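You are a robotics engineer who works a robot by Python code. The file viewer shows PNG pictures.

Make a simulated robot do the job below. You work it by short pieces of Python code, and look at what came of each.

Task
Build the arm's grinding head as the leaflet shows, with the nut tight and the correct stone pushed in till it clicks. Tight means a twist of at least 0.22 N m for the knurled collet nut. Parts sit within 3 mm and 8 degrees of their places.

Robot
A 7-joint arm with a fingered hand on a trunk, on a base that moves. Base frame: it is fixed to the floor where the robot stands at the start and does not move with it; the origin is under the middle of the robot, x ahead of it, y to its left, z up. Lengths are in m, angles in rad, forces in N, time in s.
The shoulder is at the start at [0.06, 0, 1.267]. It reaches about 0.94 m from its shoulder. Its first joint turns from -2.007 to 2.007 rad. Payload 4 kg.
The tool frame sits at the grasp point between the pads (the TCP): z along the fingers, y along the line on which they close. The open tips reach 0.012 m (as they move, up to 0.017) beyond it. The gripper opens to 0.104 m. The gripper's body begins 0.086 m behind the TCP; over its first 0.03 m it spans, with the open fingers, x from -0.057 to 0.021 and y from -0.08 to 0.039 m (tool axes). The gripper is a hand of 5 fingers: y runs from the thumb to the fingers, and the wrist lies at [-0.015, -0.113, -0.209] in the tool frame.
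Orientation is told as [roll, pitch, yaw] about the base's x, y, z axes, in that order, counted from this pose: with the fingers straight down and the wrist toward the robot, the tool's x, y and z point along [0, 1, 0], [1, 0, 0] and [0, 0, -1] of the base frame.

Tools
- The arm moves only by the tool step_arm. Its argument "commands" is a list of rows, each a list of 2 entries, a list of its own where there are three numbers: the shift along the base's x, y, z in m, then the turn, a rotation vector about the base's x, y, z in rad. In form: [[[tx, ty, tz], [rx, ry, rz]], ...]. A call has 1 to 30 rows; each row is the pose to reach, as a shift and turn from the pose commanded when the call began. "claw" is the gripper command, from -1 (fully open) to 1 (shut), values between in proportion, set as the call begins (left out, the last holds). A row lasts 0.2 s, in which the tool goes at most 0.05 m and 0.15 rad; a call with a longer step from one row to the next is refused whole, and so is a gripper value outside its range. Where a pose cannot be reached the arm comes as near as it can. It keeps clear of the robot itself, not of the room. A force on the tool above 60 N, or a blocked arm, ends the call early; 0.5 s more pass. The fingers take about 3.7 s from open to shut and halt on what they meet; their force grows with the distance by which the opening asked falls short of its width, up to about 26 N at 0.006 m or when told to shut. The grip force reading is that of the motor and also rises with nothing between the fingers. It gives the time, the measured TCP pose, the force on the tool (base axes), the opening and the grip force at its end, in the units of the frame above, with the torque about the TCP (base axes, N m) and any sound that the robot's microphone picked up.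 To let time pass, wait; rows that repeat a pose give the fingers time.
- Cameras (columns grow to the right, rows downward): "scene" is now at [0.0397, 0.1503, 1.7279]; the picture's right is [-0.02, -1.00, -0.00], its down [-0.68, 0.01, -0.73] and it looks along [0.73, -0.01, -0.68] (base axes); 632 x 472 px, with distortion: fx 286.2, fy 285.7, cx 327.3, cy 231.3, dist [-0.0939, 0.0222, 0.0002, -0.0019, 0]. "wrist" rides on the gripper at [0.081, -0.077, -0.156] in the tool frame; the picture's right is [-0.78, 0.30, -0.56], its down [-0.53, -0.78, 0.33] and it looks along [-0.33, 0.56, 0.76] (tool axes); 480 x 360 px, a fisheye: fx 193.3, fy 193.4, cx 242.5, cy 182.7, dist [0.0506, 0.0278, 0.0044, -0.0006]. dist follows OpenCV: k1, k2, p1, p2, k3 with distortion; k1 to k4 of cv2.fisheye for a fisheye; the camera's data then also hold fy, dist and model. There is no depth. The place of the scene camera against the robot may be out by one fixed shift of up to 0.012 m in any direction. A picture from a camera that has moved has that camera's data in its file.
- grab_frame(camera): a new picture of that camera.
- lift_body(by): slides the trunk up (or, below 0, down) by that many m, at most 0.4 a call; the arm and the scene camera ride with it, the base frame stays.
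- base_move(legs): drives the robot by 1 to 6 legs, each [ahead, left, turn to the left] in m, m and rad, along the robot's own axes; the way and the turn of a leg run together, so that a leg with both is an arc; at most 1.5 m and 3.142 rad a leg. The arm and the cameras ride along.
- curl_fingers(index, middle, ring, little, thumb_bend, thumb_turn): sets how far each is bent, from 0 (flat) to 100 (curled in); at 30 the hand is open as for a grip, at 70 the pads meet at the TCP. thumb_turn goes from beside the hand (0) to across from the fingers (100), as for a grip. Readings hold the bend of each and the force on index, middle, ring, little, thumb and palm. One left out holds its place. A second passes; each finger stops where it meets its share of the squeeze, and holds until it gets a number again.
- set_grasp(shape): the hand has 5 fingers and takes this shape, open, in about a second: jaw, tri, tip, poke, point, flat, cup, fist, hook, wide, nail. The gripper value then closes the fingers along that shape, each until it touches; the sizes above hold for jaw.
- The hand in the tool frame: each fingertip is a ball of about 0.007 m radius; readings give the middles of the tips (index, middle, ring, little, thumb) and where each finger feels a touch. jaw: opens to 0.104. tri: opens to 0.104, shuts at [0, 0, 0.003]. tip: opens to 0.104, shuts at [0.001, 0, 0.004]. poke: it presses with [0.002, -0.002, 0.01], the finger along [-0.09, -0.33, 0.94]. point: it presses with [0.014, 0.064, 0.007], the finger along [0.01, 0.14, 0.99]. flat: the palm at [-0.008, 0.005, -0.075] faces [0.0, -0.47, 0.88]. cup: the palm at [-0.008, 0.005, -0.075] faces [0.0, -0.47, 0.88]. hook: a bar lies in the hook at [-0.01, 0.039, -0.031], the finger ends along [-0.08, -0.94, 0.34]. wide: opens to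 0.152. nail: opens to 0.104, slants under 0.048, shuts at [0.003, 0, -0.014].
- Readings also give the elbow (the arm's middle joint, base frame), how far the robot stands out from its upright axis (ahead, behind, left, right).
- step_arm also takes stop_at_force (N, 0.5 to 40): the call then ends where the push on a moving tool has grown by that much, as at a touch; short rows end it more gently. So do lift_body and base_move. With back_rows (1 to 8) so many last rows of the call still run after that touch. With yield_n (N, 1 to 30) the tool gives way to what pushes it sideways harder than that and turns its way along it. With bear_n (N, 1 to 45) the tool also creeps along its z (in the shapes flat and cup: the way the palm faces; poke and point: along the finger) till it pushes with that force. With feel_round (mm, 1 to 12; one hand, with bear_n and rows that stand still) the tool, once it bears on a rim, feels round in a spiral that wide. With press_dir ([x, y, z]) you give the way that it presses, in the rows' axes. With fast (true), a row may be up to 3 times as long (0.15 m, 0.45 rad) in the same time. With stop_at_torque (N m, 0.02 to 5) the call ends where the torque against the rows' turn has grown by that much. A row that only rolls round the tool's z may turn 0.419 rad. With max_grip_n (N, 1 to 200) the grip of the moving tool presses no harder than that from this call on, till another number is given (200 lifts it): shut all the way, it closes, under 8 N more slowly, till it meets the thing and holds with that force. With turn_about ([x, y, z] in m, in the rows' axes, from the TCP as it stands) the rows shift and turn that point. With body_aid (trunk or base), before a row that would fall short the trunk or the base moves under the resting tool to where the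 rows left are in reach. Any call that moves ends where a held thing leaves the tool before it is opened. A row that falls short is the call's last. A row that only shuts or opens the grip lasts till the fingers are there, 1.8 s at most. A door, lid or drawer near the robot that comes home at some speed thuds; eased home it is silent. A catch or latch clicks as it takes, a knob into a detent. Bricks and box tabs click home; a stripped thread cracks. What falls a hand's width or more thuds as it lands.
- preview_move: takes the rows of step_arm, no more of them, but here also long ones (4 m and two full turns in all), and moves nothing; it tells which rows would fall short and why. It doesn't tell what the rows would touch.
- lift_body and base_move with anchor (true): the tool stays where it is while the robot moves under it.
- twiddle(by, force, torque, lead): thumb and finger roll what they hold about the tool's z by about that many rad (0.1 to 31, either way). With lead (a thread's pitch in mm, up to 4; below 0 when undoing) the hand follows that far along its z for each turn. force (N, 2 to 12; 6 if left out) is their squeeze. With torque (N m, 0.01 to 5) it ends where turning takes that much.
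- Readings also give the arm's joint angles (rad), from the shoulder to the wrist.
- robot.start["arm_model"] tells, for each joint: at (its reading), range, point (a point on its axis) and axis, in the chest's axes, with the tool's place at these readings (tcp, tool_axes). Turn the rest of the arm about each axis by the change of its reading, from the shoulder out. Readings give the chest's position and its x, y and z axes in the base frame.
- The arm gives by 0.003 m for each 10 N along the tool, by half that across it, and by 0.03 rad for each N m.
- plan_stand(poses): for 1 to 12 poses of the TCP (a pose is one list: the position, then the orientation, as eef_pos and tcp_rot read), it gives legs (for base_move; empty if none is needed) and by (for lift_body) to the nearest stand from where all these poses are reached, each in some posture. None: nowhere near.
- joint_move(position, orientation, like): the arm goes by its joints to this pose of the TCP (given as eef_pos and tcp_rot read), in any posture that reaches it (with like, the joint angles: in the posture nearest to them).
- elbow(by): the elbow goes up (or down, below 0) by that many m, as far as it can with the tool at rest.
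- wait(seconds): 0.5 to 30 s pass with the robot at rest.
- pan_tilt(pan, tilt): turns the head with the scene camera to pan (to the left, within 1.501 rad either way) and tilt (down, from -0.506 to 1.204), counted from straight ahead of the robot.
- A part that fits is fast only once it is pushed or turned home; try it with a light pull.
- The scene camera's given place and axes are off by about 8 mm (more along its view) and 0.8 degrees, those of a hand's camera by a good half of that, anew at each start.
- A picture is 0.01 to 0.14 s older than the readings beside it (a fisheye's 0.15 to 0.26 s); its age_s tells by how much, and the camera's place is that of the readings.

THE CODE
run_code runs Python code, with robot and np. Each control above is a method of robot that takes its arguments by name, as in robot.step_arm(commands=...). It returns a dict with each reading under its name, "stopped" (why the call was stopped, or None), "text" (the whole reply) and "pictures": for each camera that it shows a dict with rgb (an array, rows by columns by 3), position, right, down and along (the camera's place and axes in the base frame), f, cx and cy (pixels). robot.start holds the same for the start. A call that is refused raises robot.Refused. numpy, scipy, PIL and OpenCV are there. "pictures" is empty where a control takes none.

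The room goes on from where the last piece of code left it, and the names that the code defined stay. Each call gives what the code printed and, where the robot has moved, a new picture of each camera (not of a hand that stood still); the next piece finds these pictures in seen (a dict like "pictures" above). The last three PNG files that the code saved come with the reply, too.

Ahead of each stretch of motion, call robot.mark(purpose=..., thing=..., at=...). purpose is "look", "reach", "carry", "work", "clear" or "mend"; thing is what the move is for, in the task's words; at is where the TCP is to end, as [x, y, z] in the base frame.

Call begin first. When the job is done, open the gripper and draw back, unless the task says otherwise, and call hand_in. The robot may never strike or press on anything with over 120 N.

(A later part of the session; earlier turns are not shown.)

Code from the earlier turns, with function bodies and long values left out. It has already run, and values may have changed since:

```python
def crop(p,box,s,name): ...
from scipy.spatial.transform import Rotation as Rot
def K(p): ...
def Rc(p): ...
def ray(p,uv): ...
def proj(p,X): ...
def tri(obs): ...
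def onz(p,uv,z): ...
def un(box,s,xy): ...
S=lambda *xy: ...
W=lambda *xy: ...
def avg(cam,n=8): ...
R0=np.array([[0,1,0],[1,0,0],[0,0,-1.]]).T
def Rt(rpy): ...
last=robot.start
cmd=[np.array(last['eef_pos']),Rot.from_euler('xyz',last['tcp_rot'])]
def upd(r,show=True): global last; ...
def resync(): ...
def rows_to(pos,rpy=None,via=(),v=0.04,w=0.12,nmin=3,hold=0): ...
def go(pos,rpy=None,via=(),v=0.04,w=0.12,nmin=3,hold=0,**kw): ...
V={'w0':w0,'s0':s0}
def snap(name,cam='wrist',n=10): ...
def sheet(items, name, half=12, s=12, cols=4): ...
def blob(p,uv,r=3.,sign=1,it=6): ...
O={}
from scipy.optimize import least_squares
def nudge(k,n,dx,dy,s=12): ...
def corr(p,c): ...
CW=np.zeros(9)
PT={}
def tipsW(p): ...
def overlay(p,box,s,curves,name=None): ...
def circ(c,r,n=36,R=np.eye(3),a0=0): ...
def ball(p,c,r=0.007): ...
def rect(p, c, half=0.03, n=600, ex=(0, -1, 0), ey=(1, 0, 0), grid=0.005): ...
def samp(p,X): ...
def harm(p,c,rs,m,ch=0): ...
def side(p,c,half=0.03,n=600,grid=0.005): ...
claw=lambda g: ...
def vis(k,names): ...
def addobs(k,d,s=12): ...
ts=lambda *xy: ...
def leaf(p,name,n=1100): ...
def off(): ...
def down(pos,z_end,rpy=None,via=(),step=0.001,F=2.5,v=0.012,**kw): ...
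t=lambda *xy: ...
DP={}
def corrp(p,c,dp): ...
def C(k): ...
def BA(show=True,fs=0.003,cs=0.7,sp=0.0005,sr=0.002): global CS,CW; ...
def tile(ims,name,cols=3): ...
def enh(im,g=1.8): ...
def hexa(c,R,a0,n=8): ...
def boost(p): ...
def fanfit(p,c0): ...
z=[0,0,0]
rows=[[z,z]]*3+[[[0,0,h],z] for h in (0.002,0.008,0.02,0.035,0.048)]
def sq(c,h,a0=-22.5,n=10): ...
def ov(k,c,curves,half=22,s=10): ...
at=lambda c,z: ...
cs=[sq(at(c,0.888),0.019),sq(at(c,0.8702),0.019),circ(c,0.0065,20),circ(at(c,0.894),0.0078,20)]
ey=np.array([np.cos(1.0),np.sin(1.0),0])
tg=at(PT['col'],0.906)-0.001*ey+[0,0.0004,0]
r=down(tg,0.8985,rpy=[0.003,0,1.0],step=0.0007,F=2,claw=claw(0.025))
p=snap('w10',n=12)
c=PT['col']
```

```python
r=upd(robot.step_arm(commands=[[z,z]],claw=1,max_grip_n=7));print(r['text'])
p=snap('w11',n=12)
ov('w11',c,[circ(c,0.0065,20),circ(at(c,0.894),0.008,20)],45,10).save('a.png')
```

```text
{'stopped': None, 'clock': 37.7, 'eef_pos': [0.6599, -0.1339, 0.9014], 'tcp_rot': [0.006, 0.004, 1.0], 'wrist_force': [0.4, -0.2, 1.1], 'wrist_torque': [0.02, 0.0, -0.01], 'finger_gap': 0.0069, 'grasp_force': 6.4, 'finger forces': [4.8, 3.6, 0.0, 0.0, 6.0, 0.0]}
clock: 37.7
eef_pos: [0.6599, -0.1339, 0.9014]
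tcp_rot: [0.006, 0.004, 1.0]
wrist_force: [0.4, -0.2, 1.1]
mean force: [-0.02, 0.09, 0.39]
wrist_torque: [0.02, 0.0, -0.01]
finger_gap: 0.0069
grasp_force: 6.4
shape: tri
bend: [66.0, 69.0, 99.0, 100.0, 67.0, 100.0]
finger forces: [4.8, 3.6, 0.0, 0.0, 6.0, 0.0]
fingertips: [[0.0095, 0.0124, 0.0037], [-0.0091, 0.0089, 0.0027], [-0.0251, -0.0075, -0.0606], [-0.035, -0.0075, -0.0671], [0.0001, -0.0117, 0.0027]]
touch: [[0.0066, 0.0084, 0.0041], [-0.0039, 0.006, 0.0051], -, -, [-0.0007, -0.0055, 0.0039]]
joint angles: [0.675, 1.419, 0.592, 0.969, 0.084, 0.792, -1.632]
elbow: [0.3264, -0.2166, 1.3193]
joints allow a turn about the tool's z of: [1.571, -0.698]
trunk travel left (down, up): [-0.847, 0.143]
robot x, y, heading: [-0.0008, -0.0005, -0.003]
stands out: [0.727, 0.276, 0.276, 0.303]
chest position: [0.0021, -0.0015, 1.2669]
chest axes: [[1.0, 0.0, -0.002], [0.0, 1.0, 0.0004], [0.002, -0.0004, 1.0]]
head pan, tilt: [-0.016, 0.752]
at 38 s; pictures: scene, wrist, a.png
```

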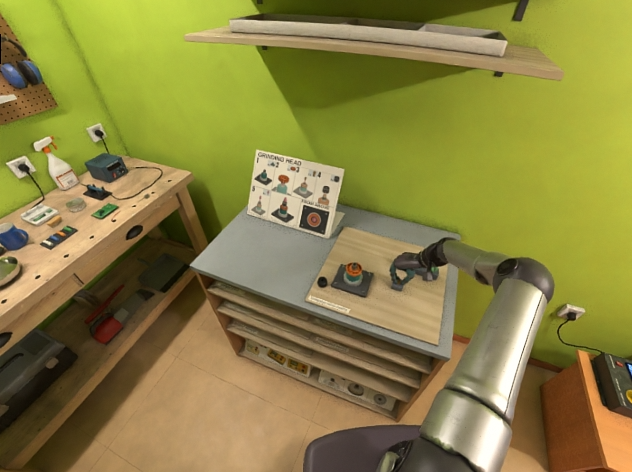

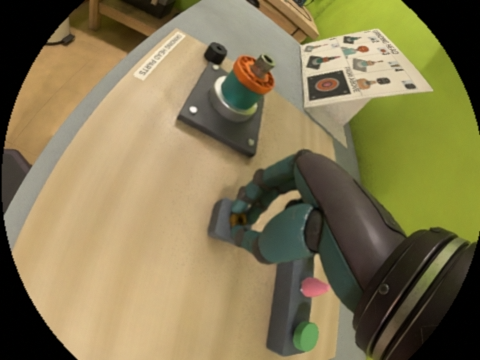

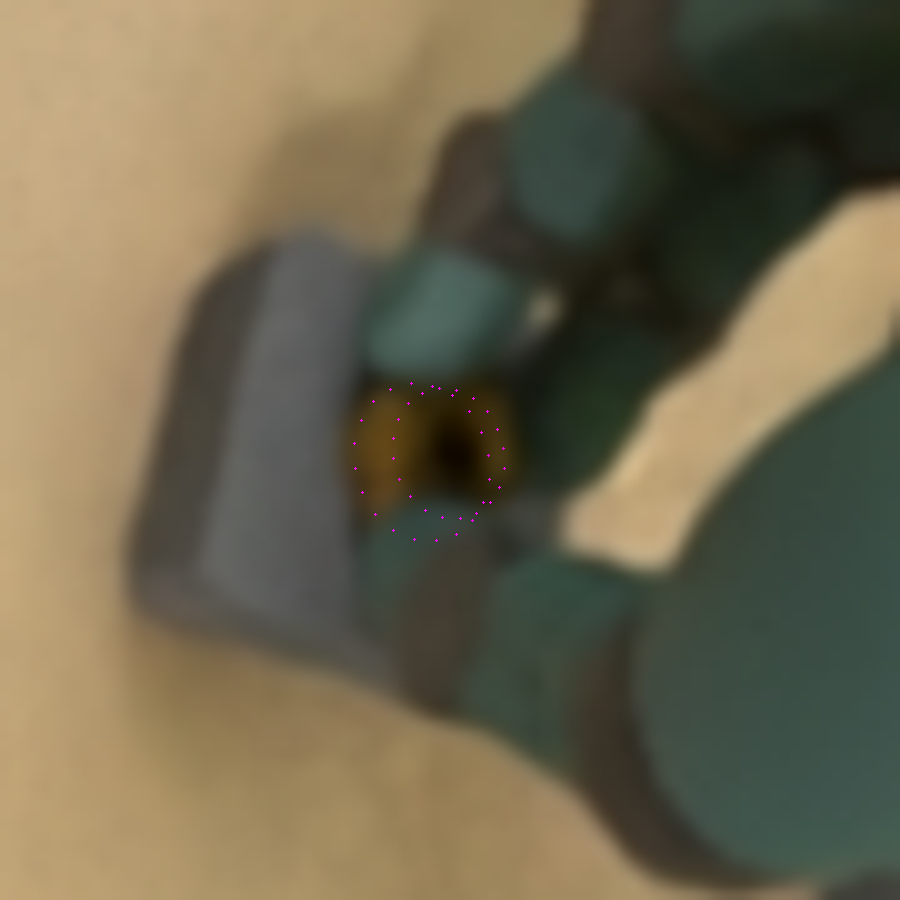

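```python
resync()
robot.mark(purpose='carry',thing='collet',at=[0.6855,0.030,0.980])
p0=cmd[0].copy();lift=[[[0,0,h],z] for h in (0.002,0.006,0.012,0.02,0.03,0.045)]
tg=np.array([0.6854,0.0292,1.010]);d=tg-p0
pts=[[0,0.001,0.066],[0.002,0.01,0.09],[0.005,0.03,0.11],[0.009,0.06,0.122],[0.014,0.092,0.126],[0.019,0.122,0.125],[0.023,0.146,0.12],[d[0]-0.0005,d[1]-0.004,0.114],d.tolist(),d.tolist(),d.tolist()]
r=upd(robot.step_arm(commands=lift+[[q,z] for q in pts]));print(r['text'])
if r['stopped']: resync()
else: cmd[0]=tg
p=snap('w12',n=20);crop(p,(190,175,280,265),10,'a.png')
def localize(k,names=('scFR','scFL','scBR'),show=True):
    O[k]={}
    for n in names:
        uv=proj(C(k),PT[n]);rr=0.0082*193/np.linalg.norm(PT[n]-C(k)['position'])
        O[k][n]=blob(V[k],uv,rr)
    f=lambda x:np.r_[((proj(corrp(V[k],CW,x),[PT[n] for n in names])-np.array([O[k][n] for n in names]))/0.2).ravel(),x/np.array([.0006]*3+[.002]*3)]
    s=least_squares(f,np.zeros(6),x_scale=1e-3);DP[k]=s.x
    if show: print(k,'dp',np.round(s.x*1000,1),'res',np.round(s.fun[:-6]*.2,2))
localize('w12')
sheet(vis('w12',['bFL','nut','scBR','scFR','scFL','sp']),'b.png',cols=3)
crop(snap('s12','scene',3),(325,230,385,290),14,'c.png')
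```

```text
{'stopped': 'stopped in row 13: the held thing left the tool; the commanded pose is now the measured one', 'clock': 40.8, 'eef_pos': [0.6817, 0.0077, 1.0231], 'tcp_rot': [0.006, 0.006, 1.0], 'wrist_force': [0.7, 0.7, 0.4], 'wrist_torque': [0.0, 0.0, -0.02], 'finger_gap': 0.0, 'grasp_force': 2.4, 'finger forces': [0.0, 0.0, 0.0, 0.1, 0.1, 0.0]}
clock: 40.8
eef_pos: [0.6817, 0.0077, 1.0231]
tcp_rot: [0.006, 0.006, 1.0]
wrist_force: [0.7, 0.7, 0.4]
wrist_torque: [0.0, 0.0, -0.02]
finger_gap: 0.0
grasp_force: 2.4
shape: tri
bend: [70.0, 70.0, 95.0, 96.0, 70.0, 100.0]
finger forces: [0.0, 0.0, 0.0, 0.1, 0.1, 0.0]
fingertips: [[0.0092, 0.0069, 0.0041], [-0.0082, 0.0052, 0.0044], [-0.0243, -0.0077, -0.0558], [-0.0366, -0.0089, -0.0612], [0.0005, -0.0073, 0.0031]]
joint angles: [0.485, 1.126, 0.602, 1.182, 0.11, 0.7, -1.335]
elbow: [0.3392, -0.1476, 1.4176]
joints allow a turn about the tool's z of: [3.316, -1.047]
trunk travel left (down, up): [-0.847, 0.143]
robot x, y, heading: [-0.0008, -0.0005, -0.003]
stands out: [0.748, 0.276, 0.276, 0.276]
chest position: [0.0018, 0.0, 1.2666]
chest axes: [[1.0, 0.0, -0.0022], [0.0, 1.0, -0.0003], [0.0022, 0.0003, 1.0]]
head pan, tilt: [-0.016, 0.752]
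heard: thud
stopped in row 13: the held thing left the tool; the commanded pose is now the measured one
w12 dp [-1.2 -4.1 -0.5 -5.6  2.1 -1.1] res [ 0.15  0.21  0.04 -0.06 -0.33  0.59]
at 41 s; pictures: scene, wrist, a.png, b.png, c.png
```

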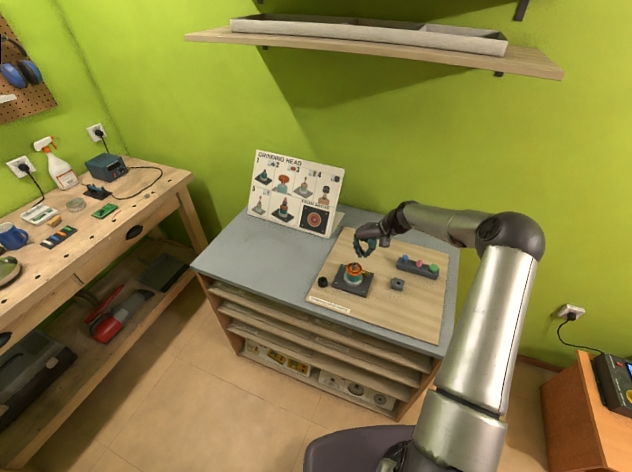

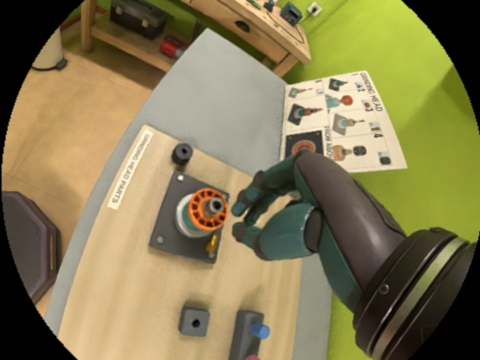

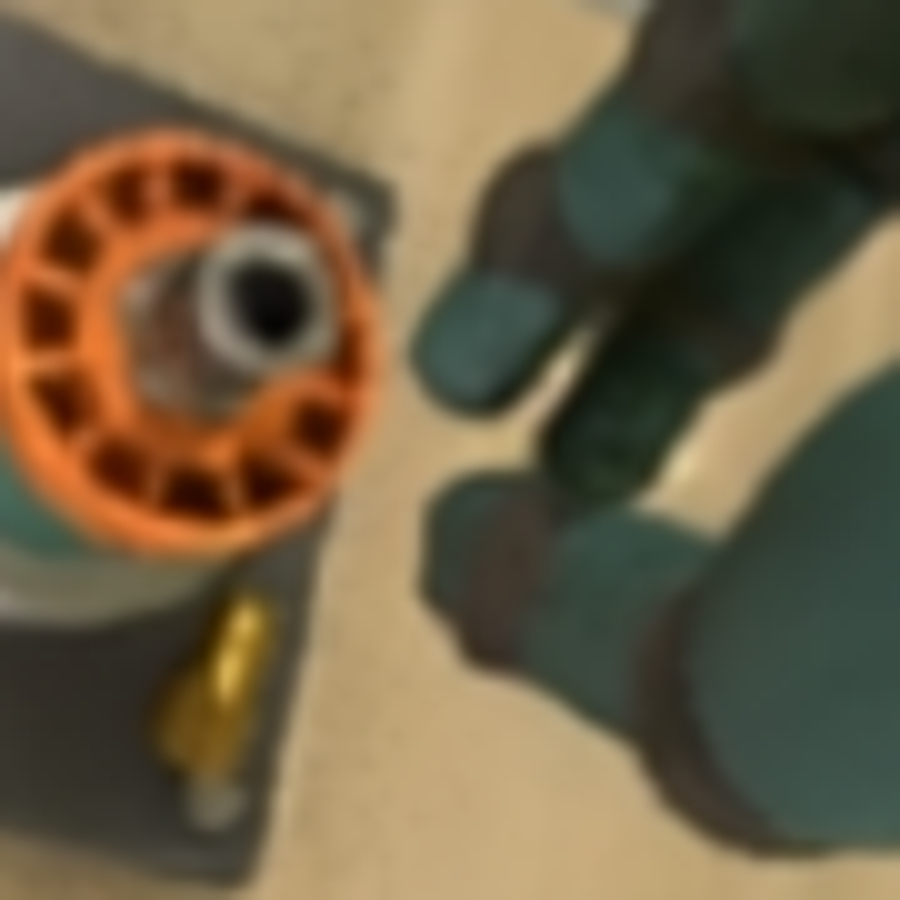

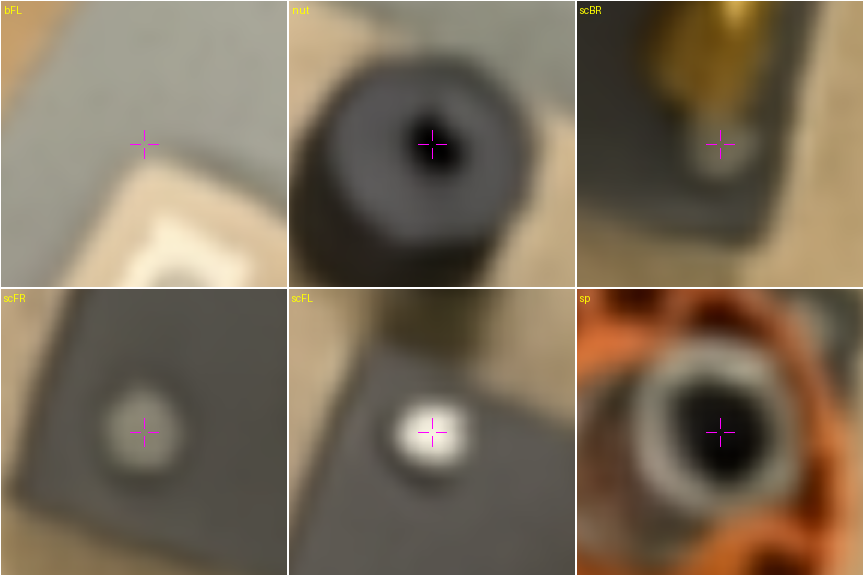

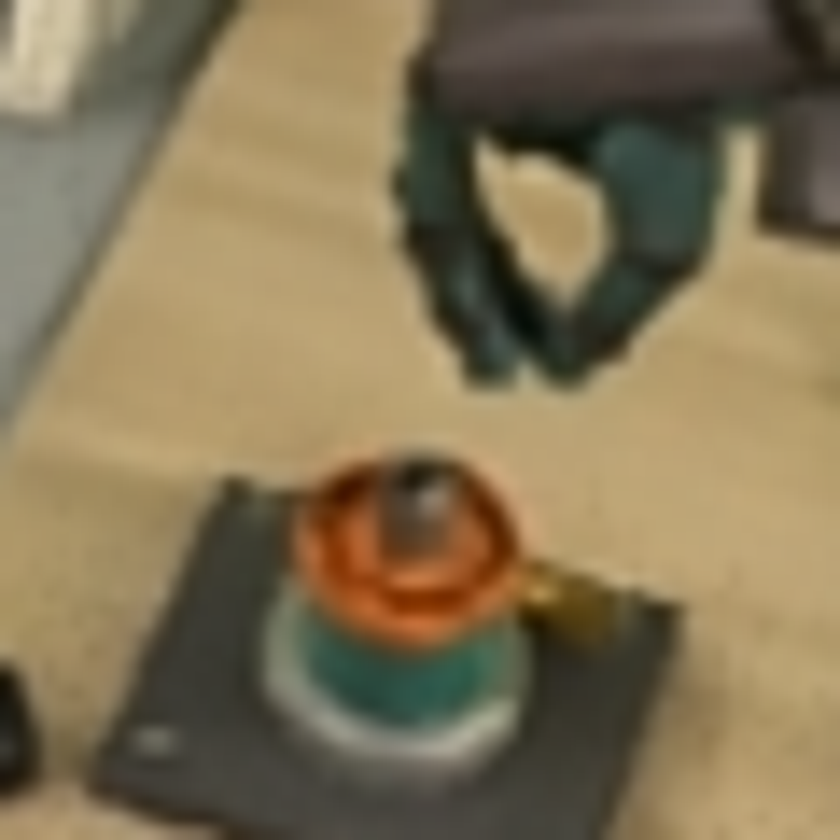

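```python
del O['w12'];DP.pop('w12')
p=snap('w13',n=30);print(p['age_s'],p['position'],V['w12']['position'],np.abs(p['rgb'].astype(int)-V['w12']['rgb']).mean())
sheet(vis('w13',['bFL','nut','scBR','scFR','scFL','sp']),'b.png',cols=3)
crop(p,(190,222,235,267),20,'a.png')
snap('s13','scene',5)
crop(V['w11'],(215,195,260,240),20,'c.png')
```

```text
0.211 [ 0.5741 -0.014   1.1804] [ 0.5741 -0.014   1.1804] 0.6249845679012346
at 41 s; pictures: b.png, a.png, c.png
```

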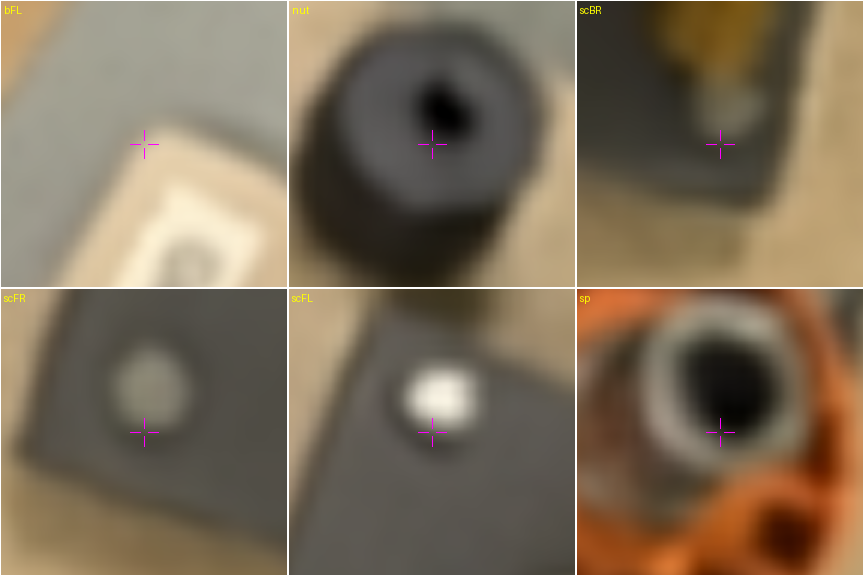

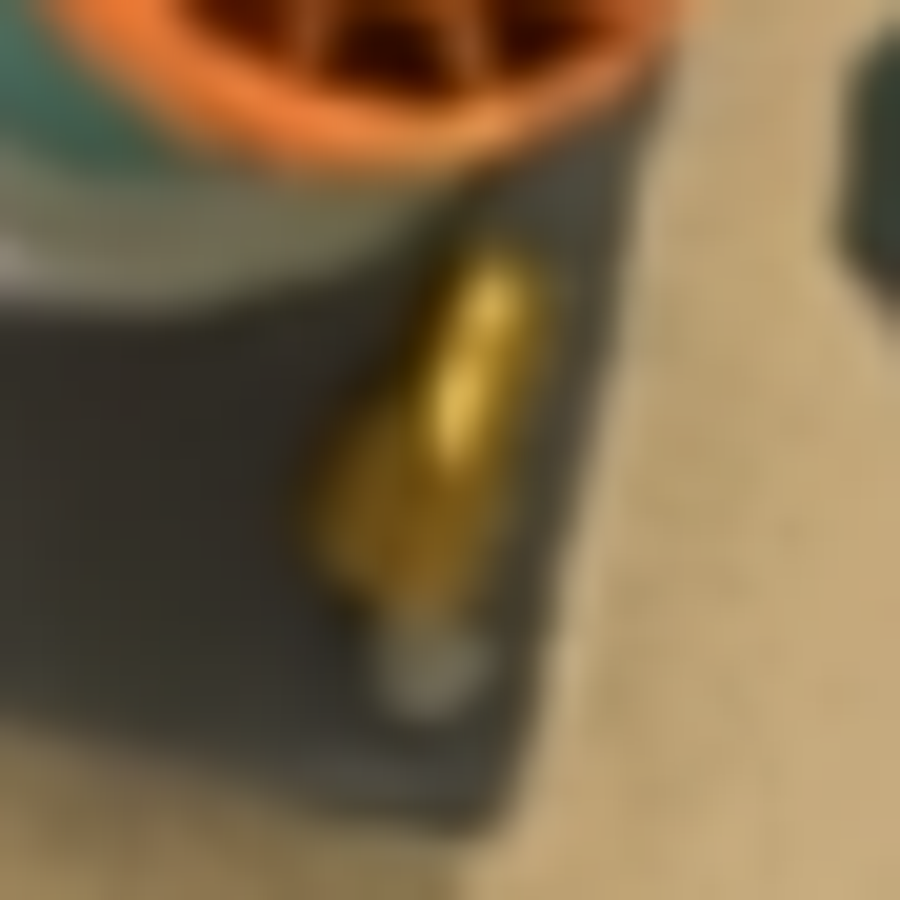

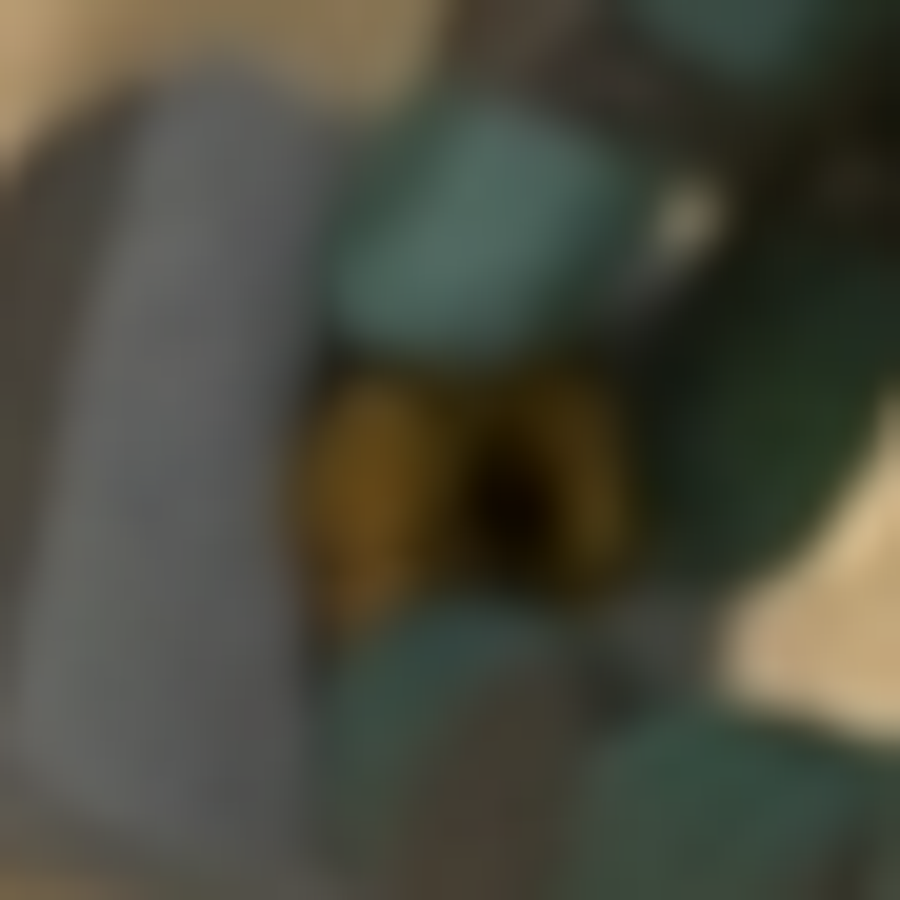

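```python
robot.mark(purpose='mend',thing='collet',at=[0.705,-0.02,0.897])
upd(robot.wait(seconds=1));resync()
p=snap('w13',n=30);snap('s13','scene',5)
sheet(vis('w13',['bFL','nut','scBR','scFR','scFL','sp']),'b.png',cols=3)
localize('w13',('scFR','scFL'))
tile([enh(rect(C(k),[0.705,-0.01,0.892],0.04,640),1.5) for k in ('w13','s13')],'a.png')
tile([ov(k,PT['scBR'],[circ(PT['scBR'],0.004,12),circ(at(PT['scBR'],0.8855),0.004,12),circ(at(PT['sp'],0.8855),0.034,60),circ(at(PT['sp'],0.90),0.034,60)],40,8) for k in ('w10','w3')],'c.png')
```

```text
{'stopped': None, 'clock': 41.8, 'eef_pos': [0.6818, 0.0075, 1.0231], 'tcp_rot': [0.005, 0.004, 1.0], 'wrist_force': [-0.1, -0.3, 0.1], 'wrist_torque': [0.0, 0.0, 0.01], 'finger_gap': 0.0, 'grasp_force': 3.1, 'finger forces': [0.1, 0.0, 0.1, 0.0, 0.0, 0.0]}
w13 dp [-0.5  0.4 -0.5  0.   0.7 -0.1] res [-0.01 -0.22 -0.12  0.2 ]
at 42 s; pictures: scene, wrist, b.png, a.png, c.png
```

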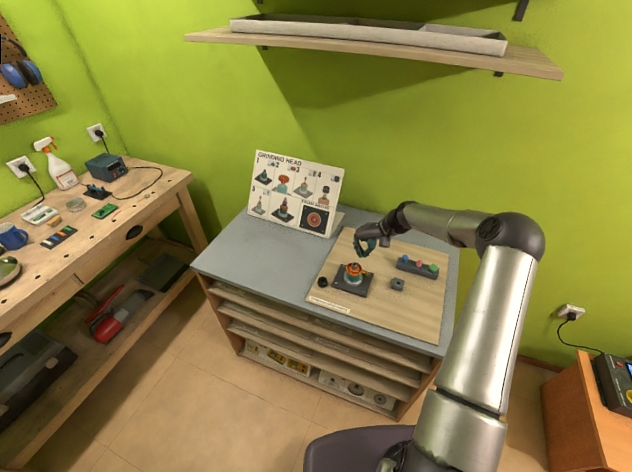

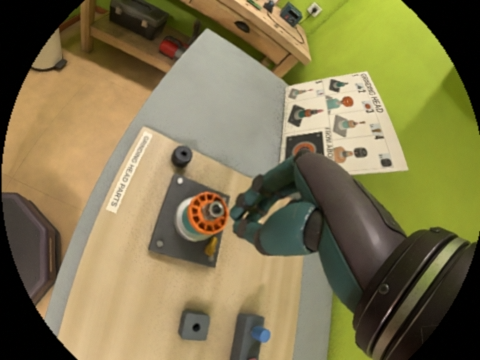

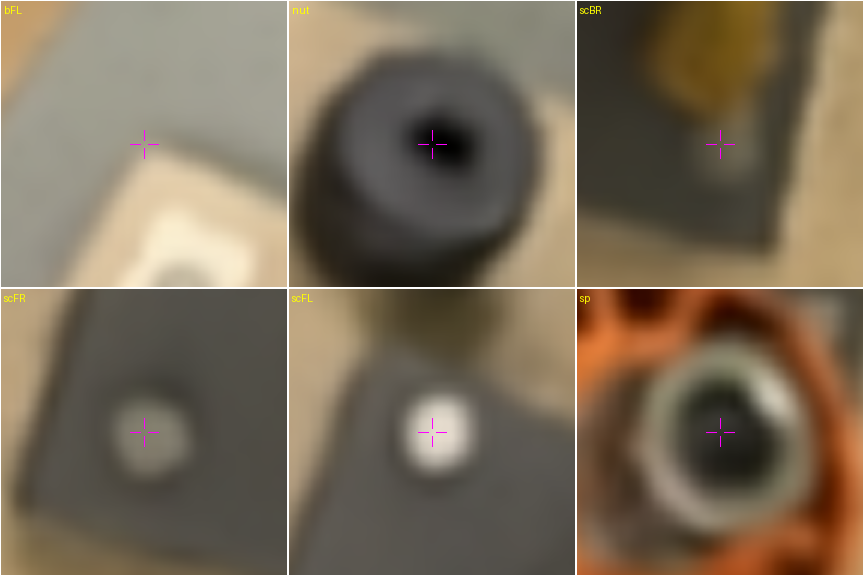

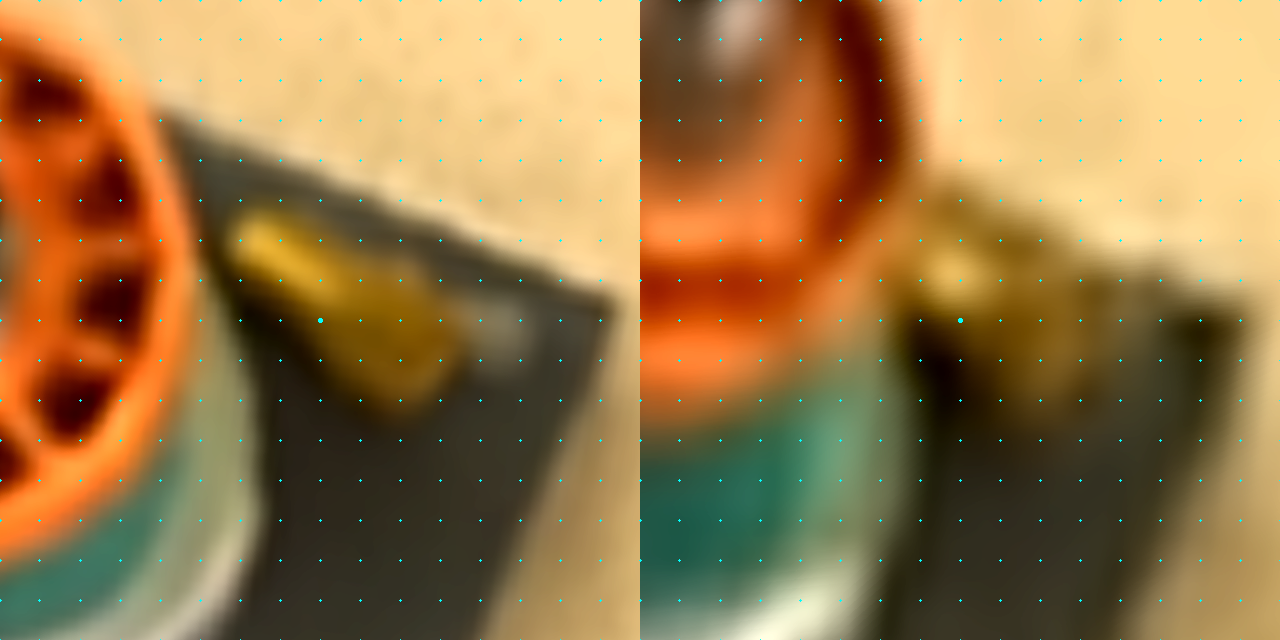

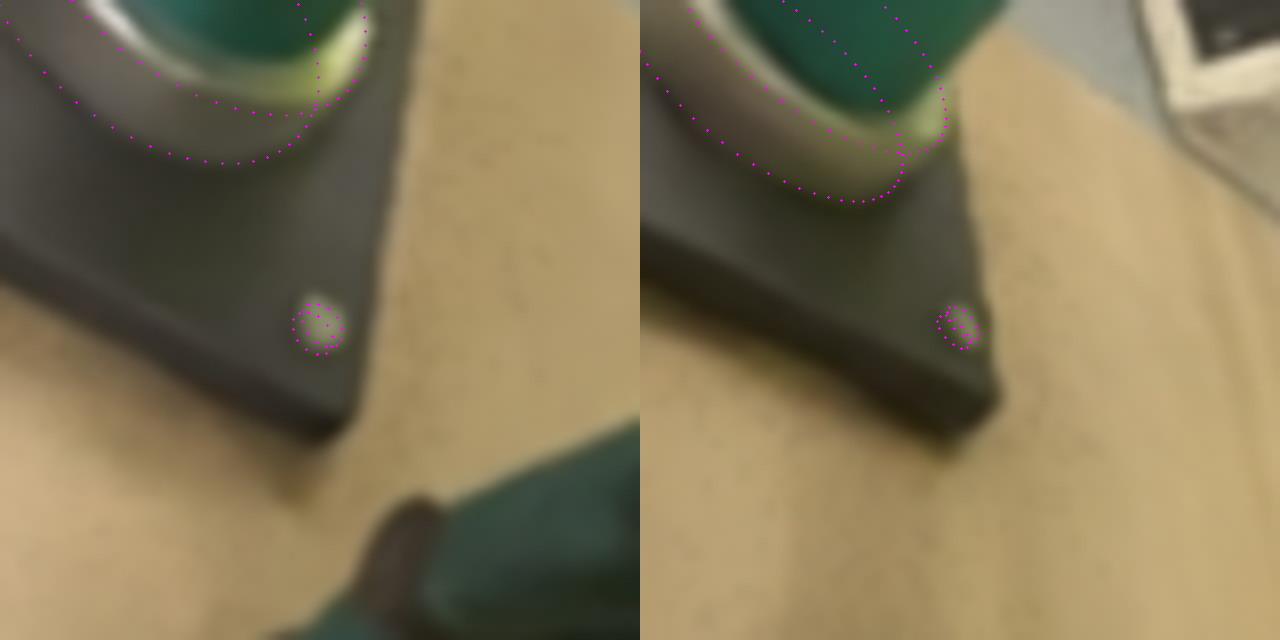

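```python
def rpy_of(R): return Rot.from_matrix(R@R0.T).as_euler('xyz')
def Rtilt(yaw,th):
    y=np.array([np.cos(yaw),np.sin(yaw),0]);a=np.array([-np.sin(yaw),np.cos(yaw),0]);k=np.array([0,0,1.])
    zt=-np.cos(th)*k+np.sin(th)*a;return np.c_[np.cross(y,zt),y,zt]
AM=robot.start['arm_model']
def fk(q):
    p=np.array(AM['tcp']);R=np.array(AM['tool_axes']).T;pts=np.array(AM['point'])
    for i in range(6,-1,-1):
        ax=np.array(AM['axis'][i]);Q=Rot.from_rotvec(ax/np.linalg.norm(ax)*(q[i]-AM['at'][i])).as_matrix();o=np.array(AM['point'][i])
        p=o+Q@(p-o);R=Q@R;pts[i+1:]=o+(pts[i+1:]-o)@Q.T
    ch=np.array(last['chest position']);return p+ch,R,pts+ch
def ik(p,R,q0):
    lo,hi=np.array(AM['range']).T
    def f(q):
        a,B,_=fk(q);return np.r_[(a-p)*100,Rot.from_matrix(B@R.T).as_rotvec()*20,(q-q0)*0.1]
    s=least_squares(f,np.clip(q0,lo+1e-3,hi-1e-3),bounds=(lo,hi));return s.x,np.linalg.norm(s.fun[:6])
def chain(poses):
    q=np.array(last['joint angles']);pp,RR=np.array(last['eef_pos']),Rt(last['tcp_rot']);rows=[]
    for p,R in poses:
        rv=Rot.from_matrix(R@RR.T).as_rotvec()
        for s in np.linspace(0,1,7)[1:]:
            pi,Ri=pp+s*(p-pp),Rot.from_rotvec(s*rv).as_matrix()@RR;q,e=ik(pi,Ri,q)
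            rows.append([(pi-cmd[0]).tolist(),(Rot.from_matrix(Ri@R0.T)*cmd[1].inv()).as_rotvec().tolist()])
        print(np.round(p,3),np.round(q,2),round(e,3),'elbow',np.round(fk(q)[2][3],2),'wrist',np.round(fk(q)[2][5],2));pp,RR=np.array(p),R
    print(robot.preview_move(commands=rows)['text'])
th=np.radians(35);yg=np.radians(53.8-90);Rg=Rtilt(yg,th);Pg=np.array([0.7013,-0.019,0.893])
for dy in (70,90,120):
    print(dy);chain([(Pg-0.1*Rg[:,2],Rg),(Pg,Rg),(Pg-0.1*Rg[:,2],Rg),(PT['sp']+[0,0,0.035],Rtilt(yg+np.radians(dy),th-np.pi/2))])
```

```text
70
[ 0.667 -0.065  0.975] [ 0.92  1.35  0.95  1.68  0.56 -0.48 -0.7 ] 0.0 elbow [ 0.27 -0.27  1.34] wrist [ 0.5  -0.11  1.14]
[ 0.701 -0.019  0.893] [ 0.77  1.59  0.95  1.47  0.43 -0.54 -0.66] 0.0 elbow [ 0.31 -0.24  1.26] wrist [ 0.53 -0.06  1.06]
[ 0.667 -0.065  0.975] [ 0.92  1.35  0.95  1.68  0.56 -0.48 -0.69] 0.0 elbow [ 0.27 -0.27  1.34] wrist [ 0.5  -0.11  1.14]
[0.686 0.032 1.003] [ 0.08  1.08  0.41  1.67  0.63 -0.88 -1.79] 0.0 elbow [ 0.37 -0.02  1.43] wrist [0.5  0.1  1.14]
every row is in reach
fingertips at the last pose, as now bent (base frame): [[0.689, 0.037, 0.993], [0.694, 0.028, 1.008], [0.662, 0.058, 1.058], [0.661, 0.057, 1.071], [0.683, 0.028, 1.001]]
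90
[ 0.667 -0.065  0.975] [ 0.92  1.35  0.95  1.68  0.56 -0.48 -0.7 ] 0.0 elbow [ 0.27 -0.27  1.34] wrist [ 0.5  -0.11  1.14]
[ 0.701 -0.019  0.893] [ 0.77  1.59  0.95  1.47  0.43 -0.54 -0.66] 0.0 elbow [ 0.31 -0.24  1.26] wrist [ 0.53 -0.06  1.06]
[ 0.667 -0.065  0.975] [ 0.92  1.35  0.95  1.68  0.56 -0.48 -0.69] 0.0 elbow [ 0.27 -0.27  1.34] wrist [ 0.5  -0.11  1.14]
[0.686 0.032 1.003] [ 0.27  1.06  0.45  1.76  0.07 -0.71 -1.64] 0.0 elbow [ 0.36 -0.08  1.44] wrist [0.49 0.04 1.14]
every row is in reach
fingertips at the last pose, as now bent (base frame): [[0.688, 0.038, 0.993], [0.695, 0.031, 1.008], [0.654, 0.048, 1.058], [0.654, 0.047, 1.071], [0.685, 0.027, 1.001]]
120
[ 0.667 -0.065  0.975] [ 0.92  1.35  0.95  1.68  0.56 -0.48 -0.7 ] 0.0 elbow [ 0.27 -0.27  1.34] wrist [ 0.5  -0.11  1.14]
[ 0.701 -0.019  0.893] [ 0.77  1.59  0.95  1.47  0.43 -0.54 -0.66] 0.0 elbow [ 0.31 -0.24  1.26] wrist [ 0.53 -0.06  1.06]
[ 0.667 -0.065  0.975] [ 0.92  1.35  0.95  1.68  0.56 -0.48 -0.69] 0.0 elbow [ 0.27 -0.27  1.34] wrist [ 0.5  -0.11  1.14]
[0.686 0.032 1.003] [ 0.8   1.35  0.93  1.66 -0.99 -0.18 -1.5 ] 0.001 elbow [ 0.3  -0.25  1.34] wrist [ 0.51 -0.06  1.14]
every row is in reach
fingertips at the last pose, as now bent (base frame): [[0.685, 0.038, 0.993], [0.695, 0.036, 1.008], [0.651, 0.03, 1.058], [0.651, 0.029, 1.071], [0.688, 0.027, 1.001]]
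at 42 s; pictures: scene, wrist
```

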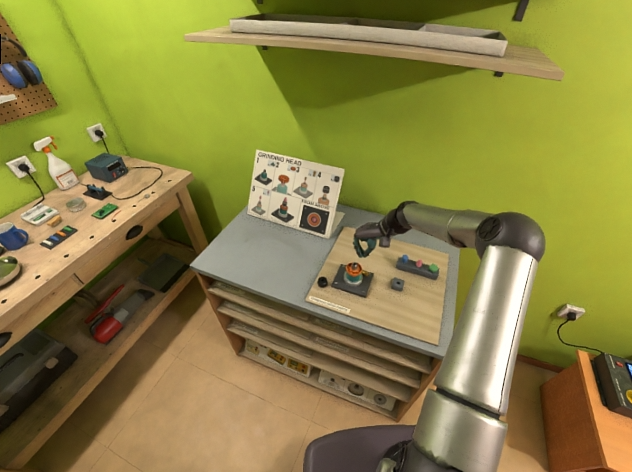

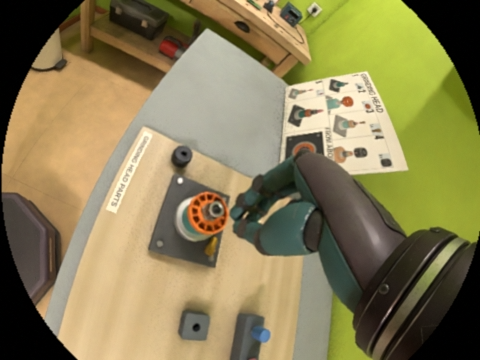

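```python
robot.mark(purpose='mend',thing='collet',at=Pg.tolist())
upd(robot.set_grasp(shape='tip'),False)
r=go(Pg-0.085*Rg[:,2],rpy_of(Rg),via=[[0.67,-0.06,1.02]],w=0.14,claw=claw(0.028),max_grip_n=200)
snap('w14',n=10)
r=go(Pg-0.032*Rg[:,2],v=0.02,hold=3);print(r['text'])
p=snap('w15',n=25);crop(p,(0,0,480,360),3,'a.png')
sheet(vis('w15',['bFL','nut','scBR','scFR','scFL','sp']),'b.png',cols=3)
tile([enh(rect(C(k),[0.705,-0.01,0.8925],0.04,640),1.5) for k in ('w13','w15')],'c.png')
```

```text
{'stopped': None, 'clock': 47.1, 'eef_pos': [0.6727, -0.0583, 0.9629], 'tcp_rot': [0.61, 0.002, -0.634], 'wrist_force': [0.1, -0.2, 0.5], 'wrist_torque': [0.02, -0.02, 0.02], 'finger_gap': 0.0277, 'grasp_force': 0.2, 'finger forces': [0.0, 0.1, 0.0, 0.0, 0.0, 0.0]}
{'stopped': None, 'clock': 48.7, 'eef_pos': [0.6914, -0.0347, 0.9183], 'tcp_rot': [0.61, 0.002, -0.632], 'wrist_force': [0.0, -0.1, -0.5], 'wrist_torque': [0.0, -0.02, -0.01], 'finger_gap': 0.0277, 'grasp_force': 0.0, 'finger forces': [0.1, 0.0, 0.0, 0.0, 0.0, 0.1]}
clock: 48.7
eef_pos: [0.6914, -0.0347, 0.9183]
tcp_rot: [0.61, 0.002, -0.632]
wrist_force: [0.0, -0.1, -0.5]
mean force: [0.03, 0.12, -0.49]
wrist_torque: [0.0, -0.02, -0.01]
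finger_gap: 0.0277
grasp_force: 0.0
shape: tip
bend: [59.0, 93.0, 95.0, 96.0, 58.0, 100.0]
finger forces: [0.1, 0.0, 0.0, 0.0, 0.0, 0.1]
fingertips: [[-0.0005, 0.0204, 0.0034], [-0.0088, -0.0035, -0.0463], [-0.0244, -0.0066, -0.0555], [-0.037, -0.0077, -0.0616], [-0.0008, -0.0222, 0.0025]]
joint angles: [0.833, 1.539, 0.976, 1.546, 0.475, -0.543, -0.714]
elbow: [0.2955, -0.2604, 1.2807]
joints allow a turn about the tool's z of: [2.793, -1.047]
trunk travel left (down, up): [-0.847, 0.143]
robot x, y, heading: [-0.0008, -0.0005, -0.003]
stands out: [0.724, 0.276, 0.276, 0.342]
chest position: [0.0021, -0.0003, 1.267]
chest axes: [[1.0, 0.0, -0.0018], [0.0, 1.0, 0.0003], [0.0018, -0.0003, 1.0]]
head pan, tilt: [-0.016, 0.752]
at 49 s; pictures: scene, wrist, a.png, b.png, c.png
```

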